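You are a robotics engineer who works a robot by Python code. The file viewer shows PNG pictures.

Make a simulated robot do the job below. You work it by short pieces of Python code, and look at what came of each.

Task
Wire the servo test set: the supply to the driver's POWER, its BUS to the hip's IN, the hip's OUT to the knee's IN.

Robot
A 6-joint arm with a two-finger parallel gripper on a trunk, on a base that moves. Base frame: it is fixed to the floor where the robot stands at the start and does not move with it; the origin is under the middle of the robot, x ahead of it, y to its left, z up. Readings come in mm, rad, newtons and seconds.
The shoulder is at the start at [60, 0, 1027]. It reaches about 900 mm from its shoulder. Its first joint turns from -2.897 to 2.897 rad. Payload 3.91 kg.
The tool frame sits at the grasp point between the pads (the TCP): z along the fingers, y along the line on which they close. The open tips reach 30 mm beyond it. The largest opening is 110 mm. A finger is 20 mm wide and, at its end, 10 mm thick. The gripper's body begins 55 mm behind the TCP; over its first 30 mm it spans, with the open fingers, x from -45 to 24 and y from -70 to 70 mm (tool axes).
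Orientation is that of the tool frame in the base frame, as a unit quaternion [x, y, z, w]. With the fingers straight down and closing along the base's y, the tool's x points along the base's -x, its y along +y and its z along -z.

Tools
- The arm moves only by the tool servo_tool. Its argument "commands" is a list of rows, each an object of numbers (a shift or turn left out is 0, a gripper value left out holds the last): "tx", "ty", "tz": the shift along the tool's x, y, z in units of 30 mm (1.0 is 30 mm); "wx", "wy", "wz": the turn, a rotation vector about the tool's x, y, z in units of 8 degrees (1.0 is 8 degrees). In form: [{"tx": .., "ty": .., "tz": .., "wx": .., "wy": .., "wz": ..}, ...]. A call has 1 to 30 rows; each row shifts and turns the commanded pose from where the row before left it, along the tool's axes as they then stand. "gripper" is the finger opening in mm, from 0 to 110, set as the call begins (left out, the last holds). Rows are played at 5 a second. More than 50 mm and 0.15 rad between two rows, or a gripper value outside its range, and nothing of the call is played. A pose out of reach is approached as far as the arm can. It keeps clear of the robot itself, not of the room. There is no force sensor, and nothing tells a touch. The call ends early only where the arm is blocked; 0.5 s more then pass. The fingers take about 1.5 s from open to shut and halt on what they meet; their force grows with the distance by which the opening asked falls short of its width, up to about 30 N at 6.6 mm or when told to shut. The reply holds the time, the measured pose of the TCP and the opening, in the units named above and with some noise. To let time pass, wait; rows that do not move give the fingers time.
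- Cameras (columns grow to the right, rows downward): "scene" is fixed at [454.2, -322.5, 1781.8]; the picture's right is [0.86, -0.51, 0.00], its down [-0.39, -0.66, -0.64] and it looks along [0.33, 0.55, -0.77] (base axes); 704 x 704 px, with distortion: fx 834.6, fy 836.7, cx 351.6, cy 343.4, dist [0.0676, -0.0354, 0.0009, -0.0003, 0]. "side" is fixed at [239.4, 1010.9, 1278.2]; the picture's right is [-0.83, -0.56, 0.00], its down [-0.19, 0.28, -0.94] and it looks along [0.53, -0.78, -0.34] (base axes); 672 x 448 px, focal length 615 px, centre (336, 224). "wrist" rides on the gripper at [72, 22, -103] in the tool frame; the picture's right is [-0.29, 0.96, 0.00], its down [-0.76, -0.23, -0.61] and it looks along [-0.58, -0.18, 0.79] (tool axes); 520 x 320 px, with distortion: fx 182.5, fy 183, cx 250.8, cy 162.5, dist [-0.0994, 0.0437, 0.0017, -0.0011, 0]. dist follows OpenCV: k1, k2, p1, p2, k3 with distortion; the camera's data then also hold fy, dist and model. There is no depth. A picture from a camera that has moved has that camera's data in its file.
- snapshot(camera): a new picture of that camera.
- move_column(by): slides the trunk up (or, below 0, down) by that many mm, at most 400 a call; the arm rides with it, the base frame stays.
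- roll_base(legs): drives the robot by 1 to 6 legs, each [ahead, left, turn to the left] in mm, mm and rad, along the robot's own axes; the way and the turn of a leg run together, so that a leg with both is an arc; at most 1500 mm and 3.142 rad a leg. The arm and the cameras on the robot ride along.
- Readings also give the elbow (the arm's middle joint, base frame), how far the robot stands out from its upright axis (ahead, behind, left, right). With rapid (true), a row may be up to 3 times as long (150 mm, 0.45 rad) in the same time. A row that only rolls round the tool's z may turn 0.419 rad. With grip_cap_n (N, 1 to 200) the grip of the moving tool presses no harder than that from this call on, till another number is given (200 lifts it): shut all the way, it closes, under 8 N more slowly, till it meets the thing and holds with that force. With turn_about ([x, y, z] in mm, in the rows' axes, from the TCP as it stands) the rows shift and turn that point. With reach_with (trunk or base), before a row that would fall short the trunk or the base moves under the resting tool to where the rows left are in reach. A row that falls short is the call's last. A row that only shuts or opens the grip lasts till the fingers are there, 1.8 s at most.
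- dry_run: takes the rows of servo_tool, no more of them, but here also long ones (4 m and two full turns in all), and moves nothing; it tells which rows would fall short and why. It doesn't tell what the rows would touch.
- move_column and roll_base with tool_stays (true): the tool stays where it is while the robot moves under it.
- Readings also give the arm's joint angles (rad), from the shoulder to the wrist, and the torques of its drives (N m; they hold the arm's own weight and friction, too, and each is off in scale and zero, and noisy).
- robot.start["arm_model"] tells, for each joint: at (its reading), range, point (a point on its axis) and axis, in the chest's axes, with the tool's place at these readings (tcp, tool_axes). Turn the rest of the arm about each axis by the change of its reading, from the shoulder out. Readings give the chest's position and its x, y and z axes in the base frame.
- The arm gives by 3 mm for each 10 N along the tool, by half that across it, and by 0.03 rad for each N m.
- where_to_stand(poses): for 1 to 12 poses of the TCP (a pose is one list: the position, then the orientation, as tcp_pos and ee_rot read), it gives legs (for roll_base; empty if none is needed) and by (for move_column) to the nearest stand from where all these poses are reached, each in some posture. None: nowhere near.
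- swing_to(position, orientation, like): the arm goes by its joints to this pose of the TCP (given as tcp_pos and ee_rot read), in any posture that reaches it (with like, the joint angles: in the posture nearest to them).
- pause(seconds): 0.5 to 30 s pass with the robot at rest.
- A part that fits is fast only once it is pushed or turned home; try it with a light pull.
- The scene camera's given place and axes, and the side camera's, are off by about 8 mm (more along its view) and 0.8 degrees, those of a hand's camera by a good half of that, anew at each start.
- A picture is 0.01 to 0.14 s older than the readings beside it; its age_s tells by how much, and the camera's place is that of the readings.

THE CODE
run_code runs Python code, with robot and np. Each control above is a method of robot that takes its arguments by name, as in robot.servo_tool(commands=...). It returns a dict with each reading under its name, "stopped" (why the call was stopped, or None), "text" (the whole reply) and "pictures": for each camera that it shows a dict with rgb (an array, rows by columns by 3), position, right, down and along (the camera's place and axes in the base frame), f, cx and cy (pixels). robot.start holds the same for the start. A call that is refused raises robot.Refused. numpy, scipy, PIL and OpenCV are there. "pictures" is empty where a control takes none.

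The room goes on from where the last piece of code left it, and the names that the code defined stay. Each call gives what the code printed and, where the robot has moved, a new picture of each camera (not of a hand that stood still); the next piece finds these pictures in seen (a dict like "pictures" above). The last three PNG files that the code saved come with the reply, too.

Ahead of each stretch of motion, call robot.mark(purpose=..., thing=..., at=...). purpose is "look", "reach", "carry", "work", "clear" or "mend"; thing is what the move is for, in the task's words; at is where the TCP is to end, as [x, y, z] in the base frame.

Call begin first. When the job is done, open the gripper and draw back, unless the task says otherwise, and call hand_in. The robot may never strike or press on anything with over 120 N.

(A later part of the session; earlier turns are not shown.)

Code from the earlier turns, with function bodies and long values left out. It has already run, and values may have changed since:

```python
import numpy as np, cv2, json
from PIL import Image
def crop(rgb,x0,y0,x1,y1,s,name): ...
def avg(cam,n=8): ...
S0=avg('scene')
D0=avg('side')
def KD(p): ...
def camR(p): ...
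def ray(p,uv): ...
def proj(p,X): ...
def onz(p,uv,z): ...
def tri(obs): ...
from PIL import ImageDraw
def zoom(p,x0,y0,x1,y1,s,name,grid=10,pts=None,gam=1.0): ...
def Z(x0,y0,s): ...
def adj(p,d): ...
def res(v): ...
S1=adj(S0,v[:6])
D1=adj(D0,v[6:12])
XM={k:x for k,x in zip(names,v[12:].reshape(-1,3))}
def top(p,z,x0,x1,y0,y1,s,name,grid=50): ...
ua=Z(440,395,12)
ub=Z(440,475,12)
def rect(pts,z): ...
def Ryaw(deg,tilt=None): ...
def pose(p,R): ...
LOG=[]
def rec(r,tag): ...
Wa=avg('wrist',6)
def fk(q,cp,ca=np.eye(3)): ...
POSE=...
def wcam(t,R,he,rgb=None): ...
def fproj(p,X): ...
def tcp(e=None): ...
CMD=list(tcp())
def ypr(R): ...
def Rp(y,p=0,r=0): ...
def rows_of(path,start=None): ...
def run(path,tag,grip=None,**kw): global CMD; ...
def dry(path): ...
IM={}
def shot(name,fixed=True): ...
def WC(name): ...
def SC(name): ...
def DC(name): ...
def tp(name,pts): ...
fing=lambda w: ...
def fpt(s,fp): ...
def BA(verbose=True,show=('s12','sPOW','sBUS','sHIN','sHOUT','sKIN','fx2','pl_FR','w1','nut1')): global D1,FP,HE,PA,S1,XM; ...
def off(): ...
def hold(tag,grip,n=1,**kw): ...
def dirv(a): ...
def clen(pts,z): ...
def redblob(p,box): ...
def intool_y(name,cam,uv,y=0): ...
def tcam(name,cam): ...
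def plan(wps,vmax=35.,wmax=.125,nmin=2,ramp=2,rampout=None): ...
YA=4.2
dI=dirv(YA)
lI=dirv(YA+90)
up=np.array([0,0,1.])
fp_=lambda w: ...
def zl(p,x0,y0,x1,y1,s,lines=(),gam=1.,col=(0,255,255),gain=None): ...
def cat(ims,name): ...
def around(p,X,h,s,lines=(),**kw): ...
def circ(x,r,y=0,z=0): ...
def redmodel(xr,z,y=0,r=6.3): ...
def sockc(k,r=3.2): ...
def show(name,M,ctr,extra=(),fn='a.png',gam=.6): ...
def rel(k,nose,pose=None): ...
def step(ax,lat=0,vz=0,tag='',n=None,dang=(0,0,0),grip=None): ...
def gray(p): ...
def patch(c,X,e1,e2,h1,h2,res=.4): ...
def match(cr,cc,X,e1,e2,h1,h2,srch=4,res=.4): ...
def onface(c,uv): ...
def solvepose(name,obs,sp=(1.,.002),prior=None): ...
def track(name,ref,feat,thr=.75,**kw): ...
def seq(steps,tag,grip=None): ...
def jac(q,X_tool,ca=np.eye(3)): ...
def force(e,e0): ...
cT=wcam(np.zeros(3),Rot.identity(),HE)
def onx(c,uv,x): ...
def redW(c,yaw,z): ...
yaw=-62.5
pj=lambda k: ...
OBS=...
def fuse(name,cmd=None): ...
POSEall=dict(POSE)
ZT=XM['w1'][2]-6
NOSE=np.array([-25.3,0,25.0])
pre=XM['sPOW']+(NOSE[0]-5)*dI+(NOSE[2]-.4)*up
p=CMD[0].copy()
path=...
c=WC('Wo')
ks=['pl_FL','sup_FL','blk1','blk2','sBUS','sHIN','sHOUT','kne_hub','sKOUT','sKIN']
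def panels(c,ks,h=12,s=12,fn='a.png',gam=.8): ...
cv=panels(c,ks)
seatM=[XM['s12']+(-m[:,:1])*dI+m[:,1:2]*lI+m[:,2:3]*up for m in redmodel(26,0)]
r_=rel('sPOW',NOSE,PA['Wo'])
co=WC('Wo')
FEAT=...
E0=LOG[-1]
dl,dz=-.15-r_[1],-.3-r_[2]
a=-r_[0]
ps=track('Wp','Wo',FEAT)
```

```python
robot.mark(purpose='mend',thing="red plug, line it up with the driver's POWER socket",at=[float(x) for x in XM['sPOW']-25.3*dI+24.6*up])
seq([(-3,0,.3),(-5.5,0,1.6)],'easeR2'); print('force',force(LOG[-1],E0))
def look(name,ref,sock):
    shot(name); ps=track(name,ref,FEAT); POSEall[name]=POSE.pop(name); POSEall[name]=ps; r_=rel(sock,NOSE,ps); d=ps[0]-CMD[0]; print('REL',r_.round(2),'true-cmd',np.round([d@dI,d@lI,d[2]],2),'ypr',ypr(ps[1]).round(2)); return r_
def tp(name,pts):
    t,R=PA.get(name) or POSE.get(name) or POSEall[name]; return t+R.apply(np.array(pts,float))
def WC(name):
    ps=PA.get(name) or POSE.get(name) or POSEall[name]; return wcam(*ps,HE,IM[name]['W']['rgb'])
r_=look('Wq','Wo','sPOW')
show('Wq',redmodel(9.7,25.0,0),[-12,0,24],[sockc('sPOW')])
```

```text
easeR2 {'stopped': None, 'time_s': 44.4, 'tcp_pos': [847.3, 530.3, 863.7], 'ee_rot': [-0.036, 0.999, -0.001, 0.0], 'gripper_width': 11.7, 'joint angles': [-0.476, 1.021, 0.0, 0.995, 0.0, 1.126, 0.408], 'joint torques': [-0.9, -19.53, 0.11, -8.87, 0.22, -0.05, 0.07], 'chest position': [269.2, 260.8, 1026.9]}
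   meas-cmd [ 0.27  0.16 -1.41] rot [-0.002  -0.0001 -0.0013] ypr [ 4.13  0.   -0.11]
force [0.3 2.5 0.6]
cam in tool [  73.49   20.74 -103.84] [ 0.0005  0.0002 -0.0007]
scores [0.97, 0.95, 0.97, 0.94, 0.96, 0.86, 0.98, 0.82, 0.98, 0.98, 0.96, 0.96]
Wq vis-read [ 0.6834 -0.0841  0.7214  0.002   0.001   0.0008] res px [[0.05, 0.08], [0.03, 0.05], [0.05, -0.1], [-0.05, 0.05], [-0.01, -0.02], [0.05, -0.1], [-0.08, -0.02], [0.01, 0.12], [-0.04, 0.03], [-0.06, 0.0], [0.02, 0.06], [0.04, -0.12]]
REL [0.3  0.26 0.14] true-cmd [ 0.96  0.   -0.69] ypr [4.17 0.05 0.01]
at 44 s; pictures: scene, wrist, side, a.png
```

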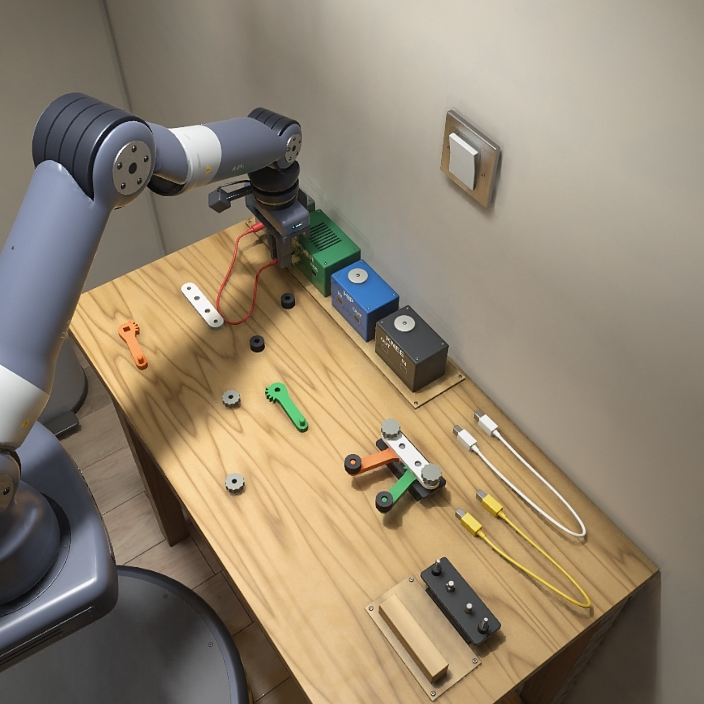

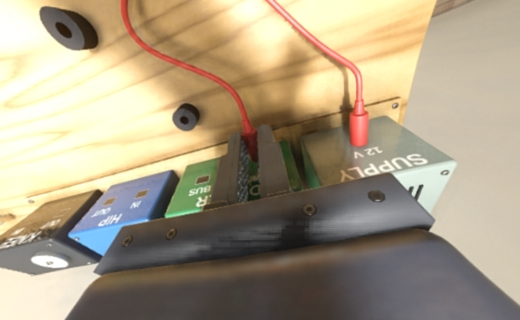

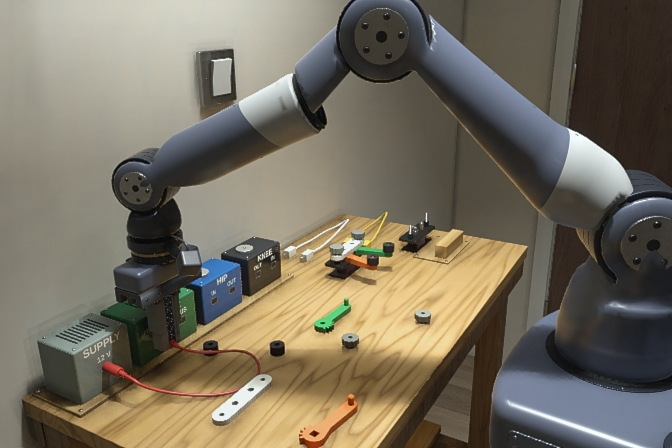

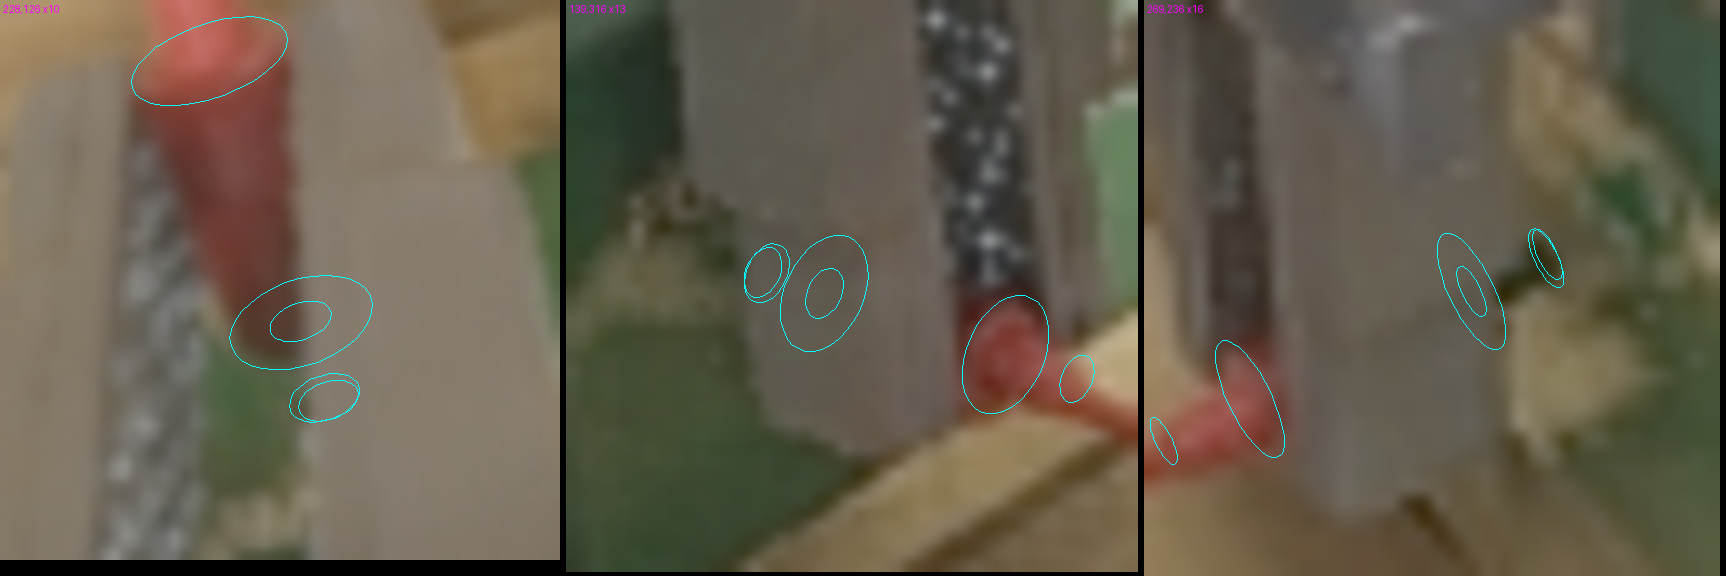

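```python
robot.mark(purpose='work',thing="red plug into the driver's POWER socket",at=[float(x) for x in XM['sPOW']-16.3*dI+24.6*up])
seq([(1.5,-.2,0),(3.5,-.3,0),(6,-.3,0)],'in2R2'); print('force',force(LOG[-1],E0))
r_=look('Wr','Wo','sPOW')
```

```text
in2R2 {'stopped': None, 'time_s': 45.2, 'tcp_pos': [850.6, 529.5, 863.8], 'ee_rot': [-0.035, 0.999, -0.002, -0.005], 'gripper_width': 11.7, 'joint angles': [-0.475, 1.033, 0.0, 0.97, 0.0, 1.148, 0.407], 'joint torques': [0.6, -20.66, 0.1, -12.41, 0.13, -1.81, -0.01], 'chest position': [268.7, 260.5, 1026.9]}
   meas-cmd [-2.44 -0.78 -1.31] rot [-0.0044  0.0099 -0.0033] ypr [ 4.01  0.58 -0.21]
force [8.1 4.  0.5]
cam in tool [  73.6    21.65 -104.44] [ 0.0005 -0.0004  0.0006]
scores [0.96, 0.96, 0.96, 0.93, 0.95, 0.88, 0.98, 0.86, 0.98, 0, 0.96, 0.96]
Wr vis-read [-0.0997  1.012   0.7856  0.0002 -0.0014  0.0011] res px [[0.06, 0.12], [0.01, 0.07], [0.01, -0.07], [-0.05, 0.06], [-0.01, -0.03], [-0.02, -0.09], [-0.05, -0.08], [0.01, 0.0], [-0.01, 0.08], [0.01, 0.09], [0.05, -0.08]]
REL [2.64 0.23 0.11] true-cmd [-2.51  0.41 -0.53] ypr [ 4.07  0.5  -0.2 ]
at 45 s; pictures: scene, wrist, side
```

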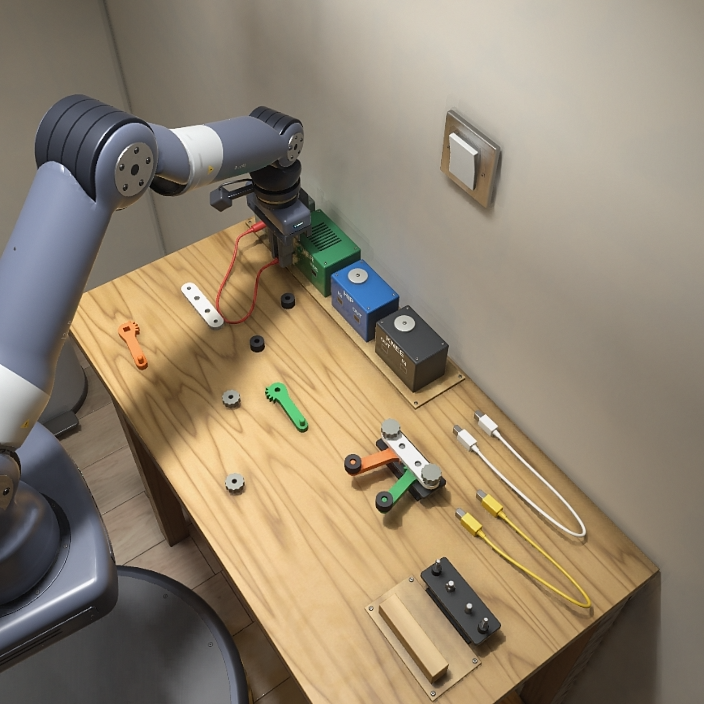

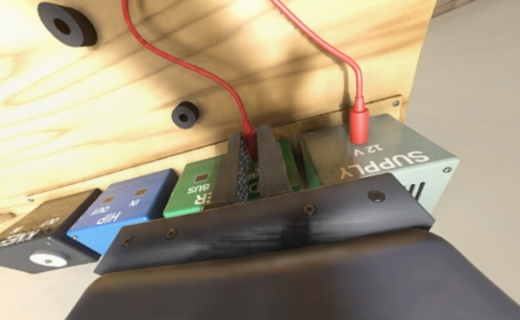

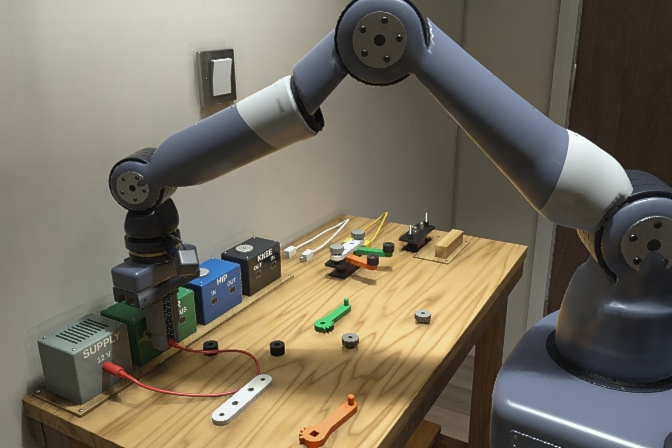

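```python
seq([(3,-.1,0),(6,-.2,0),(9,-.3,-.1),(11.5,-.3,-.2),(13,-.3,-.2)],'in3R2'); print('force',force(LOG[-1],E0))
r_=look('Ws','Wo','sPOW')
show('Ws',redmodel(9.7,25.0,0),[-12,0,24],[sockc('sPOW')])
```

```text
in3R2 {'stopped': None, 'time_s': 46.4, 'tcp_pos': [857.3, 531.3, 865.2], 'ee_rot': [-0.036, 0.999, -0.004, -0.013], 'gripper_width': 11.7, 'joint angles': [-0.466, 1.065, 0.0, 0.909, 0.005, 1.196, 0.396], 'joint torques': [4.9, -21.59, 0.1, -18.42, -0.73, -5.91, 0.04], 'chest position': [266.4, 259.4, 1026.8]}
   meas-cmd [-8.72  0.36  0.29] rot [-0.0089  0.0257 -0.0013] ypr [ 4.12  1.51 -0.4 ]
force [27.1  5.5 -3.4]
cam in tool [  73.13   19.99 -103.26] [-0.0004  0.0014  0.0008]
scores [0.95, 0.97, 0.97, 0.92, 0.96, 0.87, 0.98, 0.86, 0.98, 0, 0.95, 0.95]
Ws vis-read [ 0.2821 -0.4049 -0.1054  0.0018 -0.0002  0.0008] res px [[0.02, 0.07], [-0.1, 0.08], [0.06, -0.02], [-0.04, 0.0], [-0.02, 0.03], [0.08, -0.22], [-0.05, -0.07], [-0.01, -0.02], [-0.04, 0.03], [0.05, 0.04], [0.03, 0.03]]
REL [9.29 0.1  0.19] true-cmd [-8.42  0.58  0.18] ypr [ 4.17  1.49 -0.3 ]
at 46 s; pictures: scene, wrist, side, a.png
```

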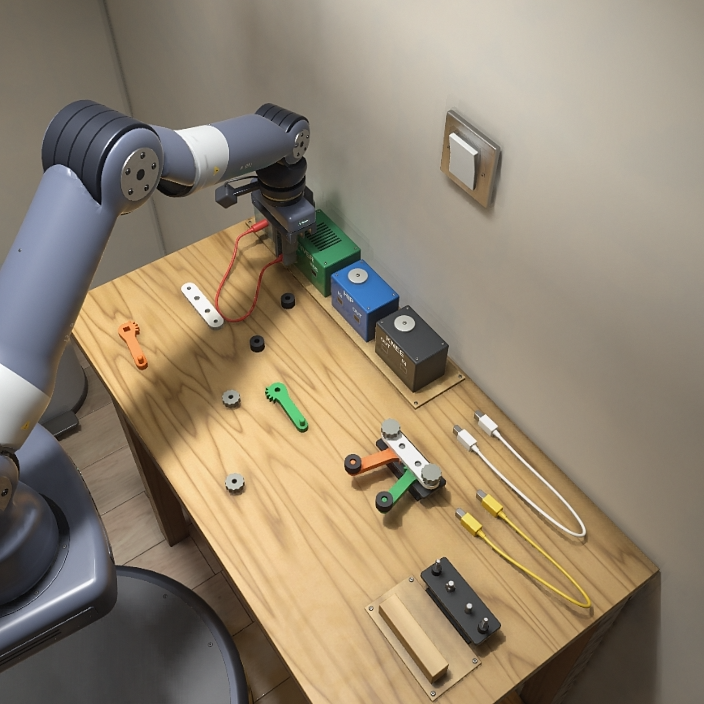

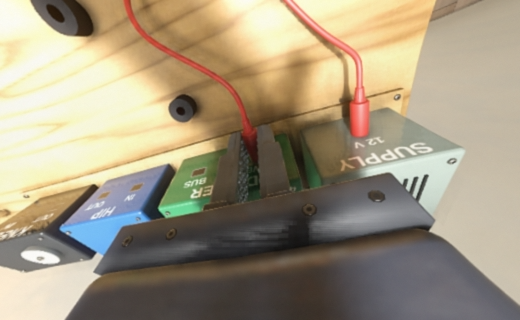

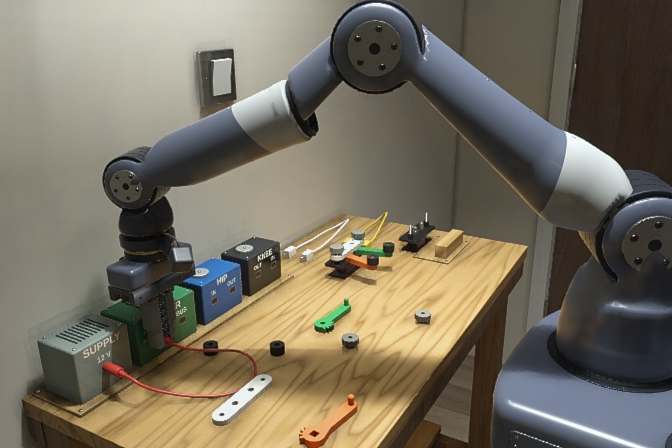

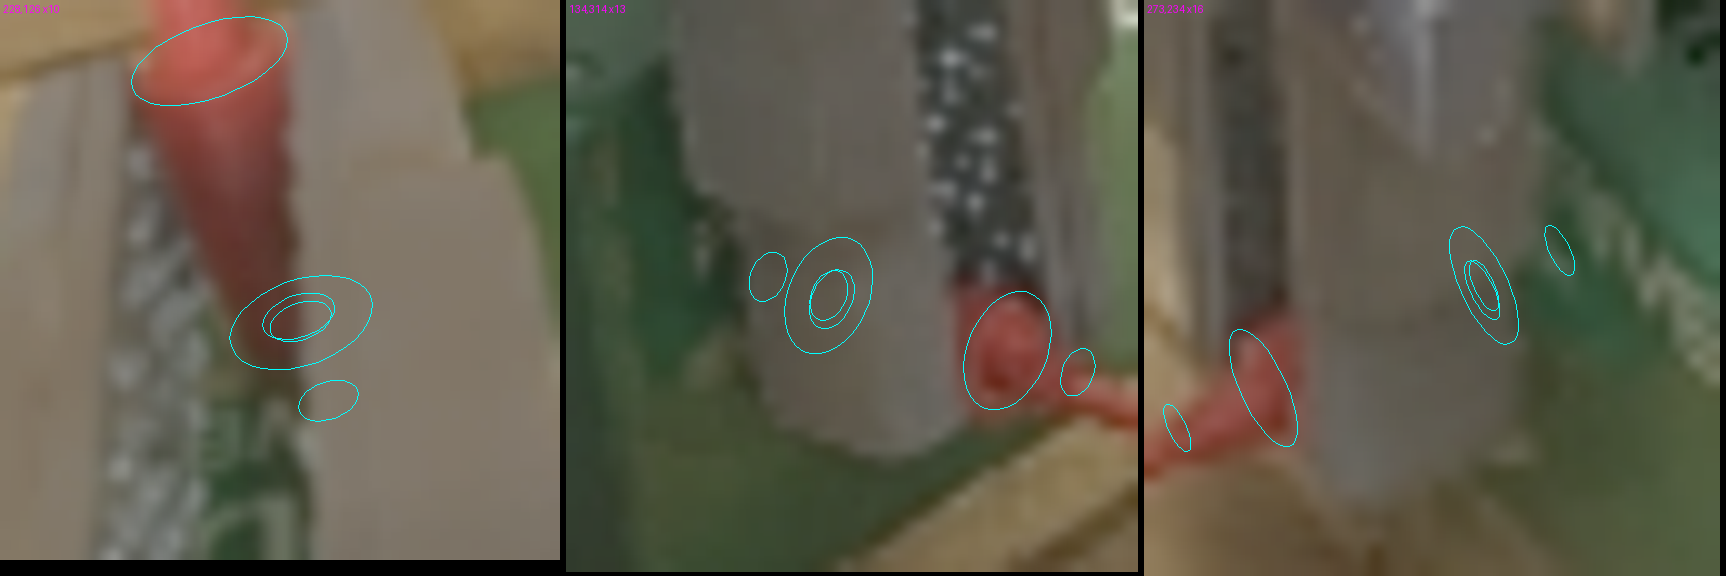

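```python
seq([(-4,.1,0),(-8,.2,0),(-10,.3,0),(-11,.3,0)],'pullR2'); print('force',force(LOG[-1],E0))
r_=look('Wt','Wo','sPOW')
def facepatch(c,X,h=12,res=.05):
    a=np.arange(-h,h,res); A,B=np.meshgrid(a,a); uv=fproj(c,X-A.reshape(-1,1)*lI-B.reshape(-1,1)*up).reshape(*A.shape,2).astype(np.float32)
    im=Image.fromarray(cv2.remap(c['rgb'],uv[...,0],uv[...,1],cv2.INTER_CUBIC)); d=ImageDraw.Draw(im)
    for x in range(-10,11,2):
        for y in range(-10,11,2): X_=(x+h)/res;Y_=(y+h)/res; d.point([(X_,Y_),(X_+1,Y_),(X_,Y_+1),(X_+1,Y_+1)],fill=(0,255,255) if x or y else (255,0,0))
    return im
cat([facepatch(WC('Wt'),XM['sBUS']),facepatch(WC('Wt'),XM['sHIN']),facepatch(wcam(*PA['Wm'],HE,IM['Wm']['W']['rgb']),XM['sHIN'])],'a.png')
def box(x0,x1,w,h):
    P=lambda x:np.array([[x,w/2,h/2],[x,-w/2,h/2],[x,-w/2,-h/2],[x,w/2,-h/2],[x,w/2,h/2]]); a,b=P(x0),P(x1); return [a,b]+[np.array([a[i],b[i]]) for i in range(4)]
BW,BH,BL,NW,NH,NL=12.,11.,25.,9.,7.,11.
def usb(xr=0): return box(xr,xr-BL,BW,BH)+box(xr-BL,xr-BL-NL,NW,NH)
def inW(M,c,yaw,z):
    d=dirv(yaw); l=dirv(yaw+90); c=np.r_[c[:2],z]; return [c-d*m[:,:1]+l*m[:,1:2]-up*m[:,2:3] for m in M]
PL={}
for nm,pts in dict(W1=[ua(470,289),ua(547,229),ua(696,374),ua(620,433)],W2=[ua(216,466),ua(291,407),ua(445,557),ua(365,615)],Y1=[ub(507,288),ub(584,226),ub(756,389),ub(680,452)],Y2=[ub(256,515),ub(333,448),ub(507,615),ub(428,683)]).items():
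    Q=np.array([onz(S1,q,ZT+BH) for q in pts]); d=(Q[0]+Q[1]-Q[2]-Q[3]); PL[nm]=(Q.mean(0),np.degrees(np.arctan2(d[1],d[0]))); print(nm,PL[nm])
ML={k:inW(usb(BL/2),v[0],v[1],ZT+BH/2) for k,v in PL.items()}
S1['rgb']=S0['rgb']; D1['rgb']=D0['rgb']; S1.pop('_g',None)
cat([around(S1,PL['W2'][0],18,16,ML['W2']),around(S1,PL['Y2'][0],18,16,ML['Y2']),around(D1,PL['W2'][0],12,24,ML['W2'])],'b.png')
cat([around(WC('Wb'),PL['Y2'][0],45,7,ML['Y2']),around(D1,PL['W2'][0],12,24),around(D1,PL['W1'][0],12,24)],'c.png')
```

```text
pullR2 {'stopped': None, 'time_s': 47.2, 'tcp_pos': [856.8, 531.8, 864.7], 'ee_rot': [-0.036, 0.999, -0.001, 0.001], 'gripper_width': 11.7, 'joint angles': [-0.471, 1.038, 0.0, 0.958, -0.002, 1.141, 0.403], 'joint torques': [-0.21, -19.68, 0.03, -6.54, 0.29, 1.25, 0.11], 'chest position': [269.3, 261.2, 1026.6]}
   meas-cmd [ 1.77  1.37 -0.21] rot [-0.0019 -0.0021 -0.0013] ypr [ 4.13 -0.11 -0.12]
force [-5.  -0.3  2.1]
cam in tool [  73.29   19.23 -103.68] [-0.0016  0.0001 -0.0008]
scores [0.95, 0.97, 0.97, 0.93, 0.97, 0.88, 0.98, 0.85, 0.98, 0, 0.97, 0.96]
Wt vis-read [-0.0905 -1.1307 -0.1475  0.0017  0.0001 -0.    ] res px [[0.06, 0.02], [-0.04, 0.03], [0.04, -0.02], [-0.05, 0.02], [0.02, 0.0], [0.0, -0.09], [-0.04, -0.08], [0.02, 0.01], [-0.06, 0.02], [0.01, 0.02], [0.01, 0.04]]
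REL [9.11 0.04 0.34] true-cmd [ 1.69  0.12 -0.36] ypr [ 4.13 -0.11 -0.02]
W1 (array([956.01159599, 124.24057367, 811.94130384]), np.float64(96.18041841576287))
W2 (array([916.17492956, 119.54527703, 811.94130384]), np.float64(96.56183713463179))
Y1 (array([884.69631615,  22.09154913, 811.94130384]), np.float64(99.01198173990305))
Y2 (array([845.52348174,  14.50661539, 811.94130384]), np.float64(99.4087156898664))
at 47 s; pictures: scene, wrist, side, a.png, b.png, c.png
```

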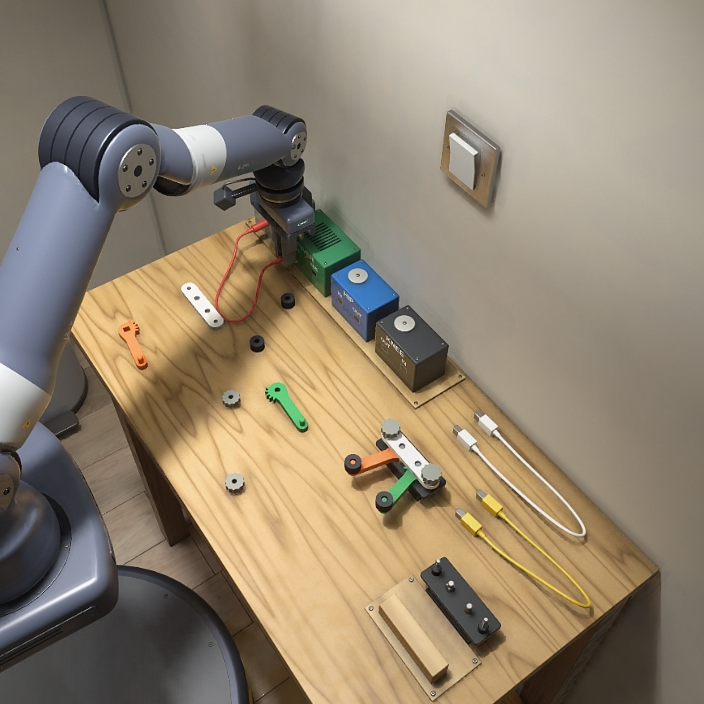

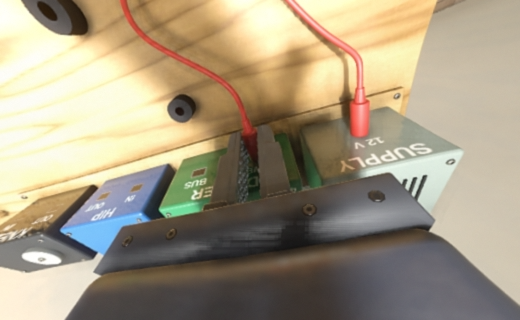

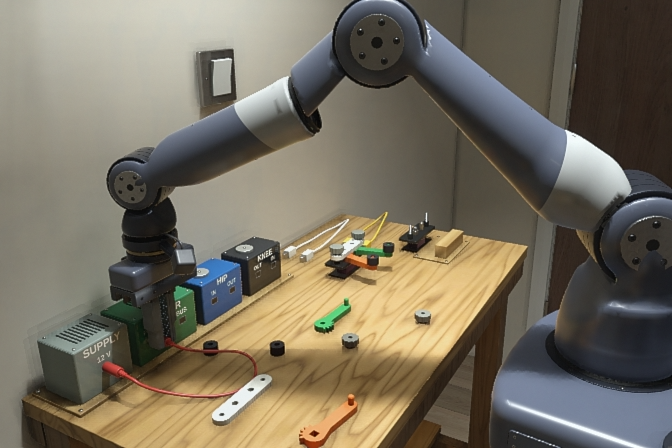

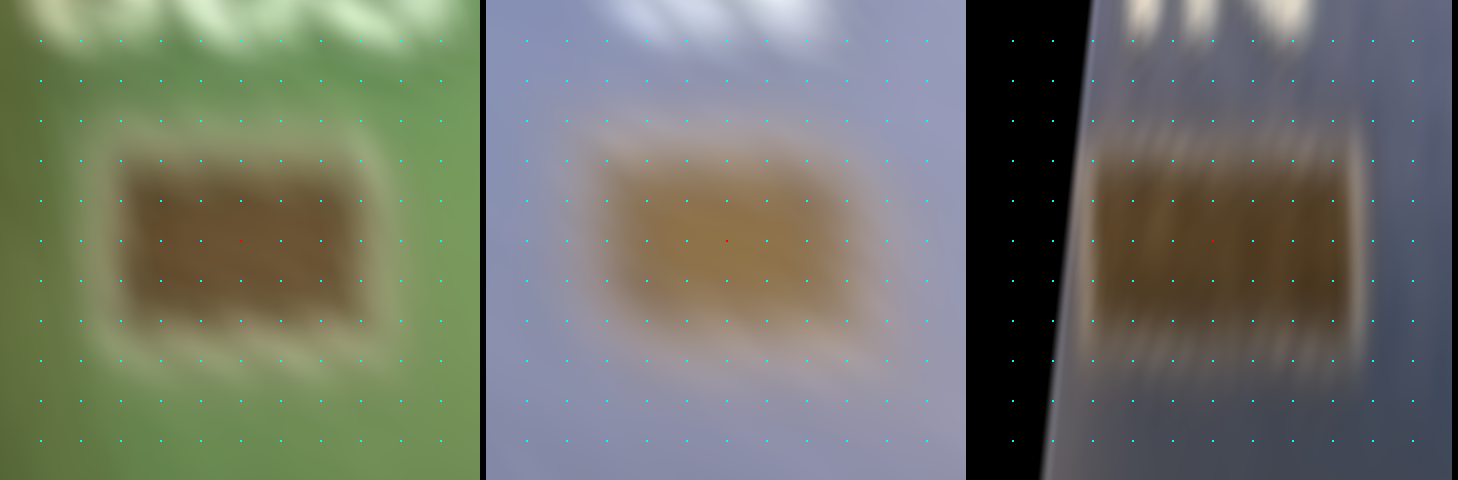

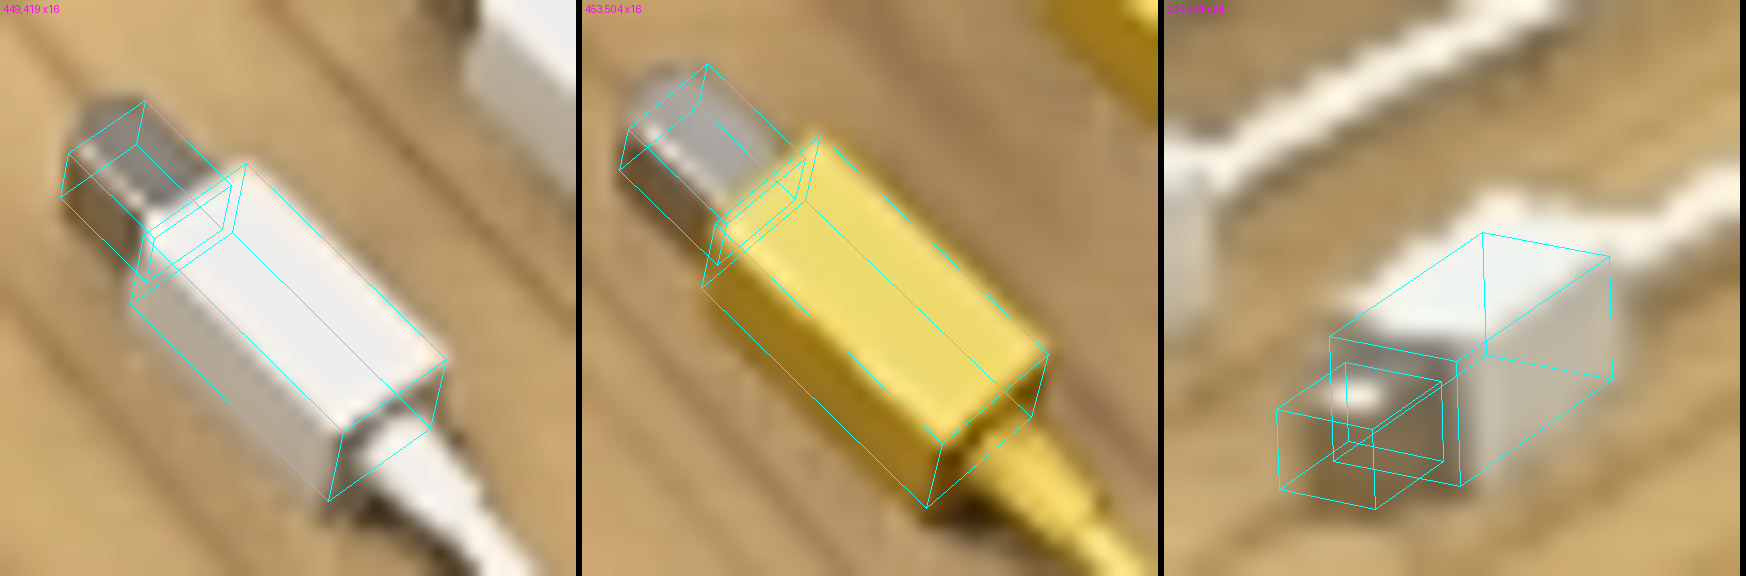

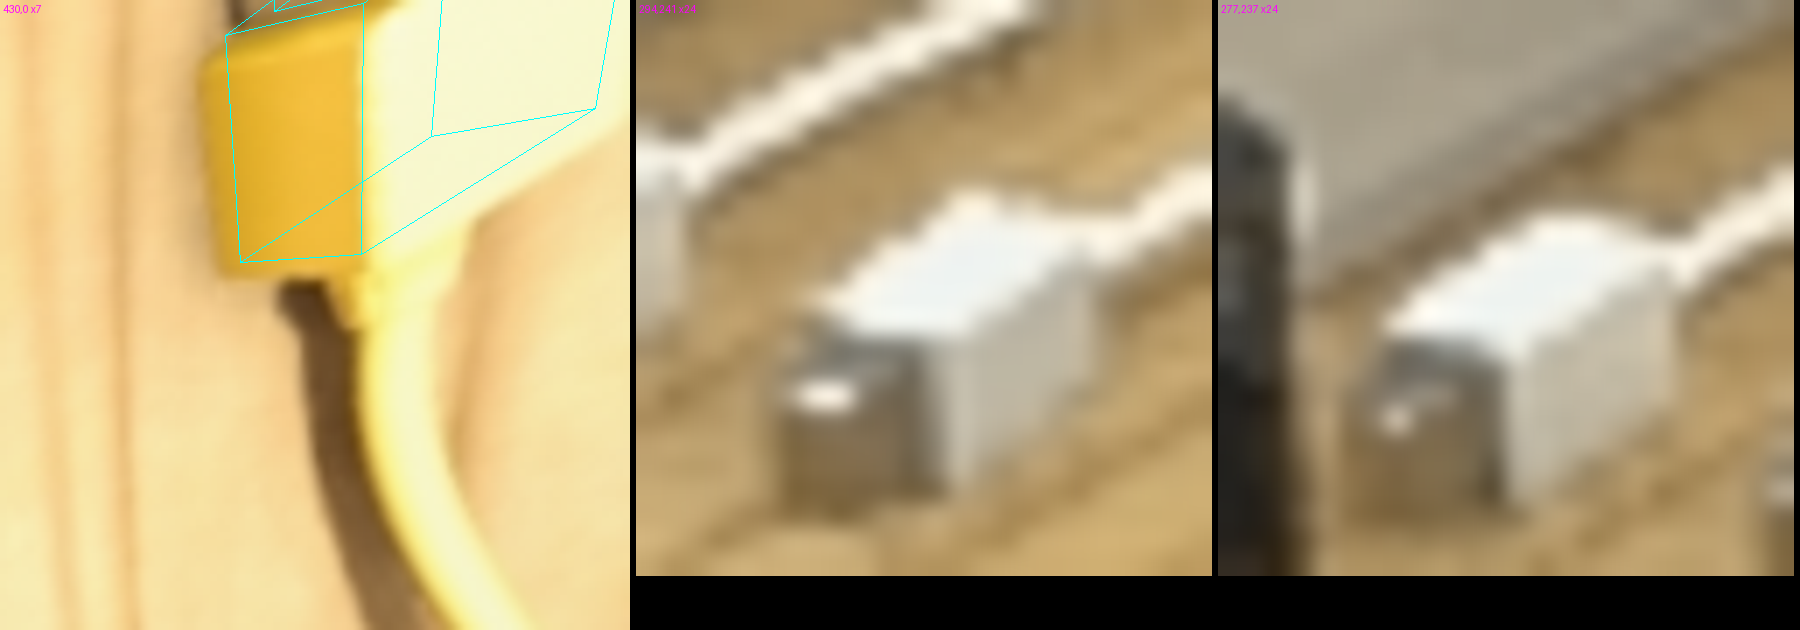

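```python
def plot(curves,name,xs,W=1500,H=700):
    im=Image.new('RGB',(W,H),'white'); d=ImageDraw.Draw(im); X=lambda x:(x-xs[0])/(xs[-1]-xs[0])*W
    for x in range(int(np.ceil(xs[0])),int(xs[-1])+1): d.line([(X(x),0),(X(x),H)],fill=(200,200,200) if x%5 else (120,120,120)); d.text((X(x)+2,2),str(x),fill='black')
    n=len(curves)
    for i,(lab,c) in enumerate(curves):
        for ch,col in enumerate(['red','green','blue']): d.line([(X(x),(i+1)*H/n-v/255*H/n*.95) for x,v in zip(xs,c[:,ch])],fill=col)
        d.text((5,i*H/n+15),lab,fill='black')
    im.save(name)
def prof(cam,k,a0,a1,xs,zc=7):
    c,yw=PL[k]; d=dirv(yw); l=dirv(yw+90); c=np.r_[c[:2],ZT+zc]; v=c-cam['position']; v-=d*(v@d); v/=np.linalg.norm(v); n=np.cross(v,d); n*=np.sign(n[2])
    A,B=np.meshgrid(np.linspace(a0,a1,30),xs); uv=fproj(cam,c+A.reshape(-1,1)*d+B.reshape(-1,1)*n).reshape(*A.shape,2).astype(np.float32)
    print(k,'n.l,n.z',round(n@l,3),round(n[2],3))
    return cv2.remap(cam['rgb'].astype(np.float32),uv[...,0],uv[...,1],cv2.INTER_CUBIC).mean(1)
xs=np.arange(-14,14.01,.1)
plot([(k+' body',prof(S1,k,-8,6,xs)) for k in('W2','Y2')]+[(k+' nose',prof(S1,k,17,21,xs)) for k in('W1','W2','Y1','Y2')],'a.png',xs,H=1100)
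plot([(k+' body',prof(D1,k,-7,2,xs)) for k in('W1','W2')]+[('Y2 wrist',prof(WC('Wb'),'Y2',-9,-2,xs))],'b.png',xs)
```

```text
W2 n.l,n.z -0.886 0.463
Y2 n.l,n.z -0.911 0.413
W1 n.l,n.z -0.872 0.489
W2 n.l,n.z -0.886 0.463
Y1 n.l,n.z -0.897 0.442
Y2 n.l,n.z -0.911 0.413
W1 n.l,n.z -0.603 0.798
W2 n.l,n.z -0.633 0.775
Y2 n.l,n.z -0.805 0.593
at 47 s; pictures: a.png, b.png
```

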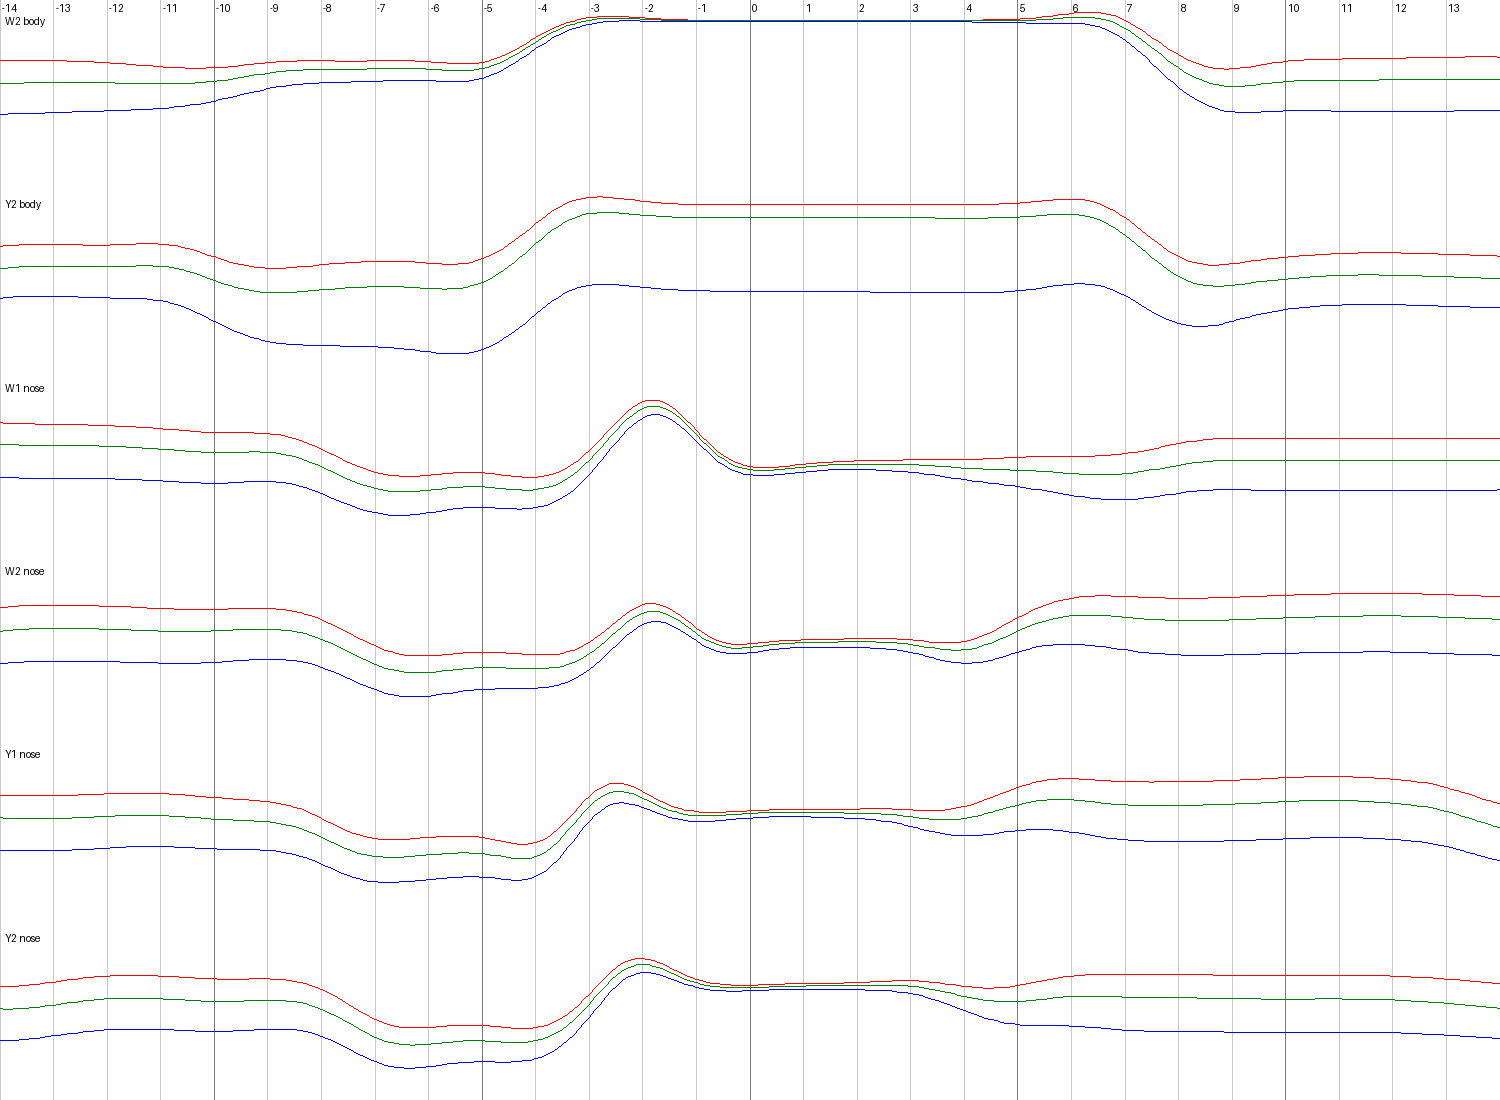

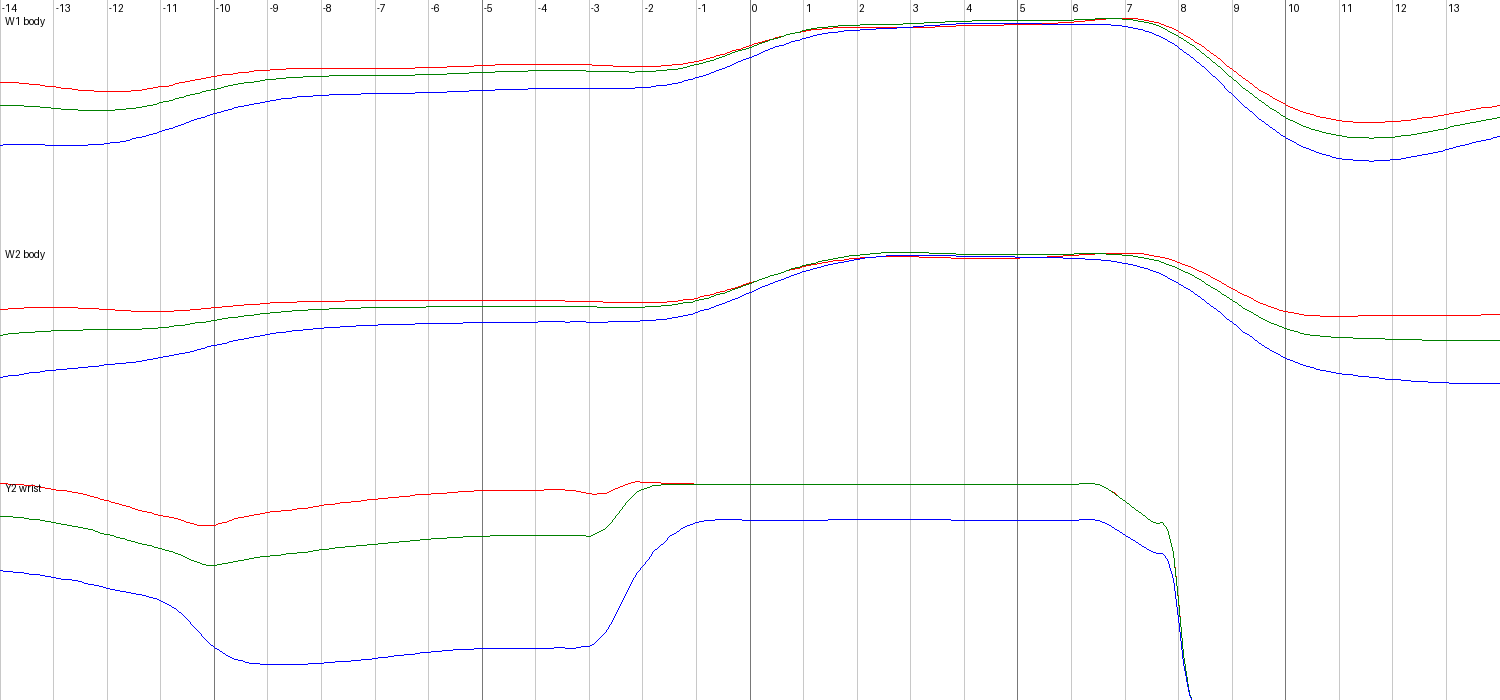

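```python
zoom(S0,505,455,605,620,7,'a.png'); zoom(D0,305,203,400,260,14,'b.png'); zoom(Wa,205,135,325,195,12,'c.png')
for q in [(94,271.5),(434,221),(394,172.5)]: print(onx(cT,q,24).round(1))
print('wall',[onz(S1,q,ZT).round(1) for q in [(490,398.5),(528,436),(660,571)]])
```

```text
[ 24.  -52.4 -75.1]
[ 24.   54.2 -75.2]
[ 24.   55.4 -57.4]
wall [array([988.6, 160.2, 800.9]), array([995.1,  82.5, 800.9]), array([1009.9, -153.9,  800.9])]
at 47 s; pictures: a.png, b.png, c.png
```

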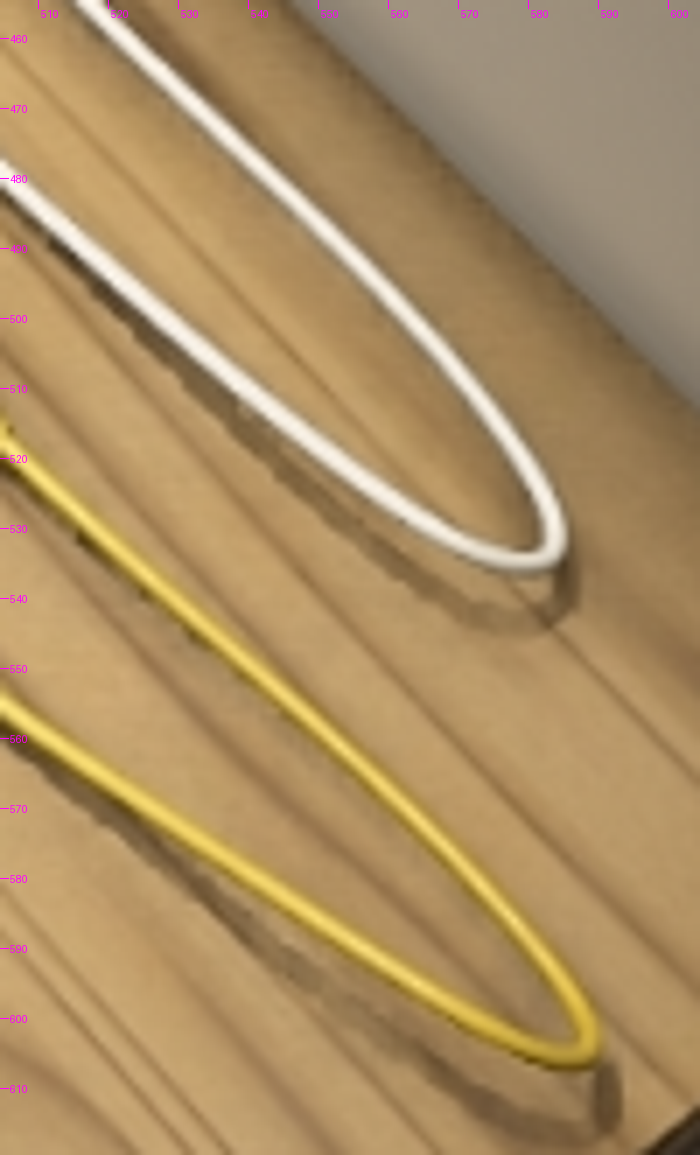

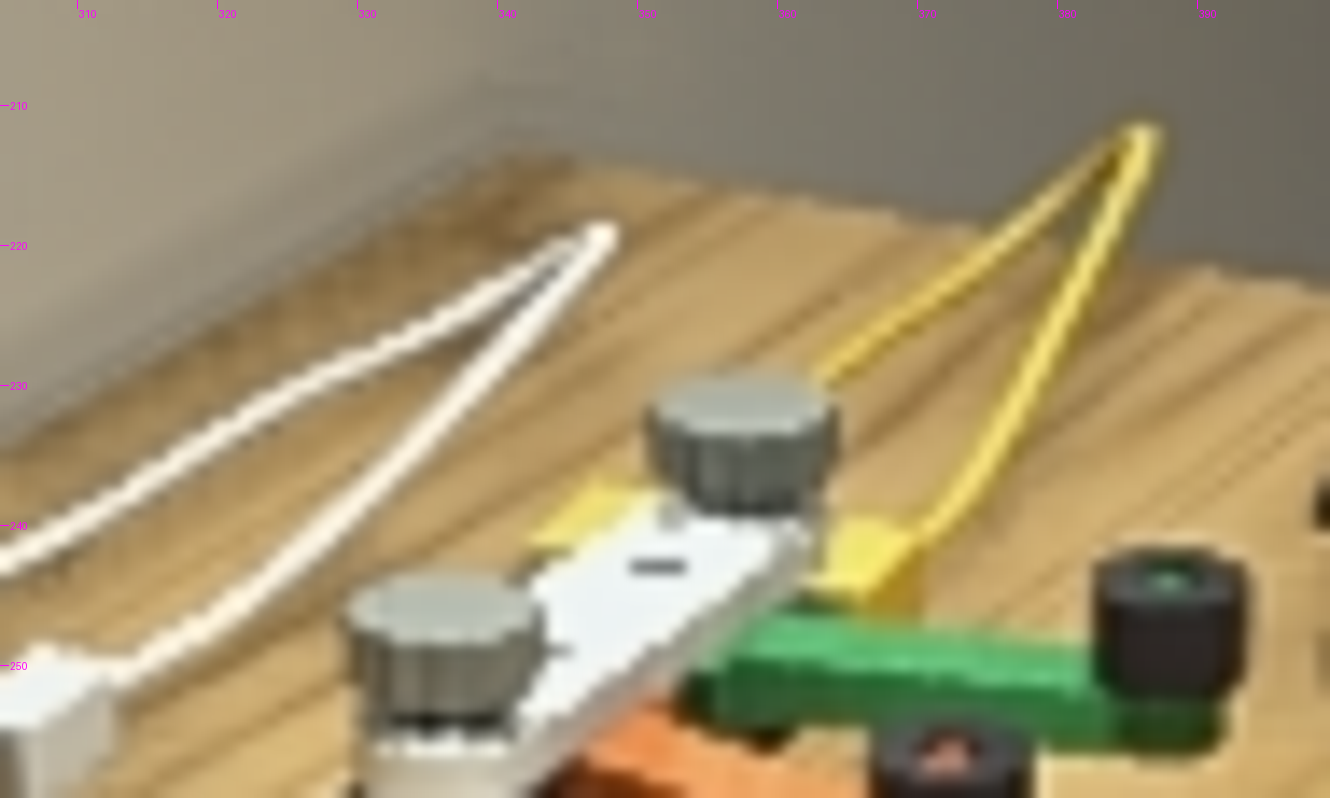

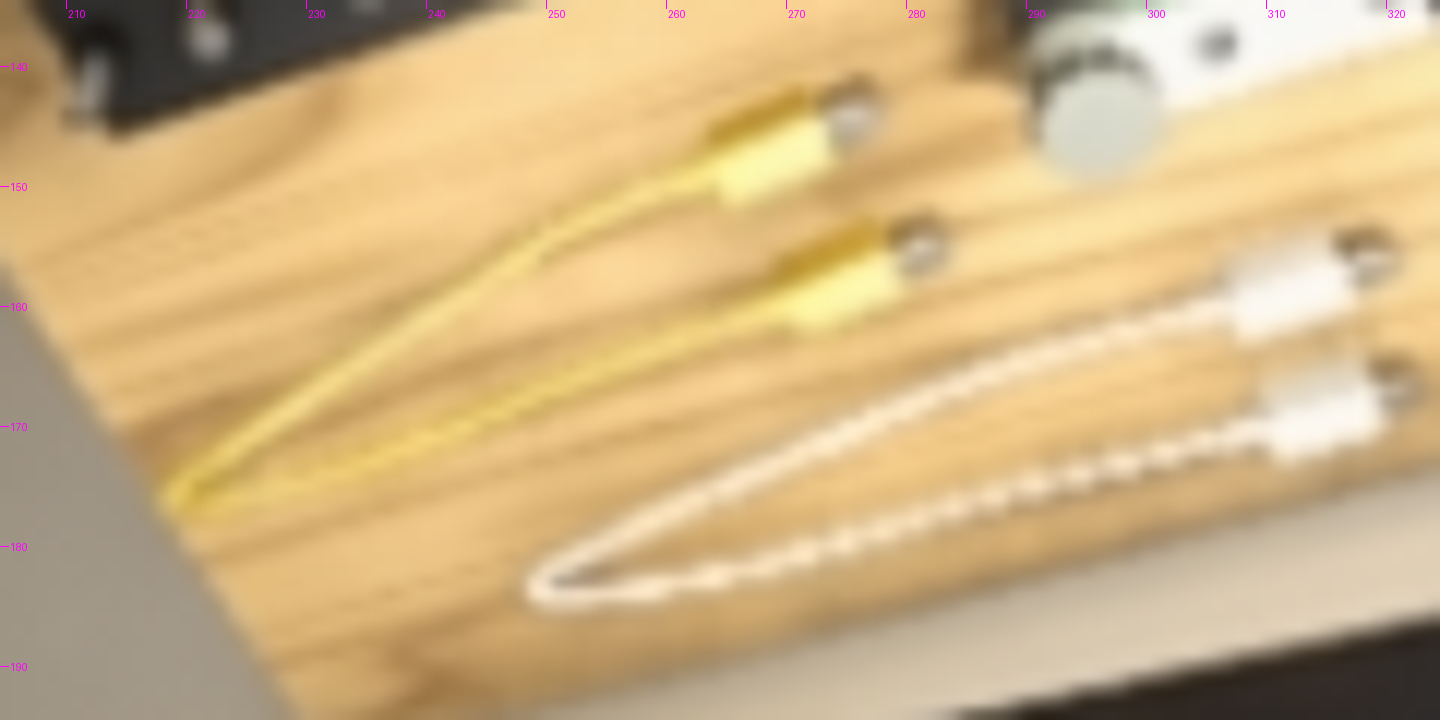

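```python
BW,BH,BL,NW,NH,NL=12.5,14.3,25.5,7.8,11.7,12.
for nm,pts in dict(W1=[ua(470,289),ua(547,229),ua(696,374),ua(620,433)],W2=[ua(216,466),ua(291,407),ua(445,557),ua(365,615)],Y1=[ub(507,288),ub(584,226),ub(756,389),ub(680,452)],Y2=[ub(256,515),ub(333,448),ub(507,615),ub(428,683)]).items():
    Q=np.array([onz(S1,q,ZT+BH) for q in pts]); d=(Q[0]+Q[1]-Q[2]-Q[3]); PL[nm]=(Q.mean(0),np.degrees(np.arctan2(d[1],d[0]))); print(nm,PL[nm])
cY,yaw=PL['Y2']; g=np.r_[cY[:2],0]-2*dirv(yaw)+2.5*dirv(yaw+90); g[2]=ZT+30+28
robot.mark(purpose='clear',thing="red plug in the driver's POWER",at=[848,528,915])
hold('relR2',22)
robot.mark(purpose='reach',thing='yellow bus lead, first plug',at=[float(g[0]),float(g[1]),ZT+36])
p=CMD[0].copy()
path=plan([(p+[-1,0,22],YA),(p+[-12,-30,55],8),([830,280,935],52),([838,60,915],93),(g+[0,3,25],yaw),(g,yaw)],vmax=40,rampout=3); dry(path)
run(path,'preY1')
shot('Wu'); fuse('Wu',CMD)
ML={k:inW(usb(BL/2),v[0],v[1],ZT+BH/2) for k,v in PL.items()}
c=WC('Wu'); cat([zl(c,190,85,300,175,8,ML['Y2']+ML['Y1'],gam=.8),zl(c,190,85,300,175,8,gam=.8)],'a.png')
```

```text
W1 (array([954.30683988, 122.71013945, 815.24130384]), np.float64(96.18041841576262))
W2 (array([914.6051901 , 118.03075637, 815.24130384]), np.float64(96.56183713463183))
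Y1 (array([883.23326576,  20.90732407, 815.24130384]), np.float64(99.01198173990282))
Y2 (array([844.1931981 ,  13.34809761, 815.24130384]), np.float64(99.40871568986616))
relR2 {'stopped': None, 'time_s': 48.0, 'tcp_pos': [852.1, 530.4, 863.7], 'ee_rot': [-0.037, 0.999, -0.001, 0.002], 'gripper_width': 22.2, 'joint angles': [-0.473, 1.035, 0.0, 0.969, -0.002, 1.136, 0.403], 'joint torques': [0.99, -19.23, 0.33, -9.2, -0.09, 0.28, 0.05], 'chest position': [268.7, 261.5, 1025.1]}
   meas-cmd [-2.93 -0.03 -1.21] ypr [ 4.24 -0.22 -0.12]
19 every row is in reach
preY1 {'stopped': None, 'time_s': 52.3, 'tcp_pos': [840.5, 11.5, 859.1], 'ee_rot': [0.763, -0.646, 0.0, -0.001], 'gripper_width': 22.2, 'joint angles': [0.456, 0.988, 0.0, 1.08, 0.0, 1.073, -2.189], 'joint torques': [0.37, -18.85, -0.21, -7.7, -0.11, 0.02, 0.12], 'chest position': [268.1, 259.1, 1026.0]}
   meas-cmd [-1.55  0.53  0.16] rot [ 0.0015 -0.0013  0.0015] ypr [99.49 -0.07 -0.09]
cam in tool [  73.45   23.   -104.53] [-0.0011  0.0009 -0.0013]
at 52 s; pictures: scene, wrist, side, a.png
```

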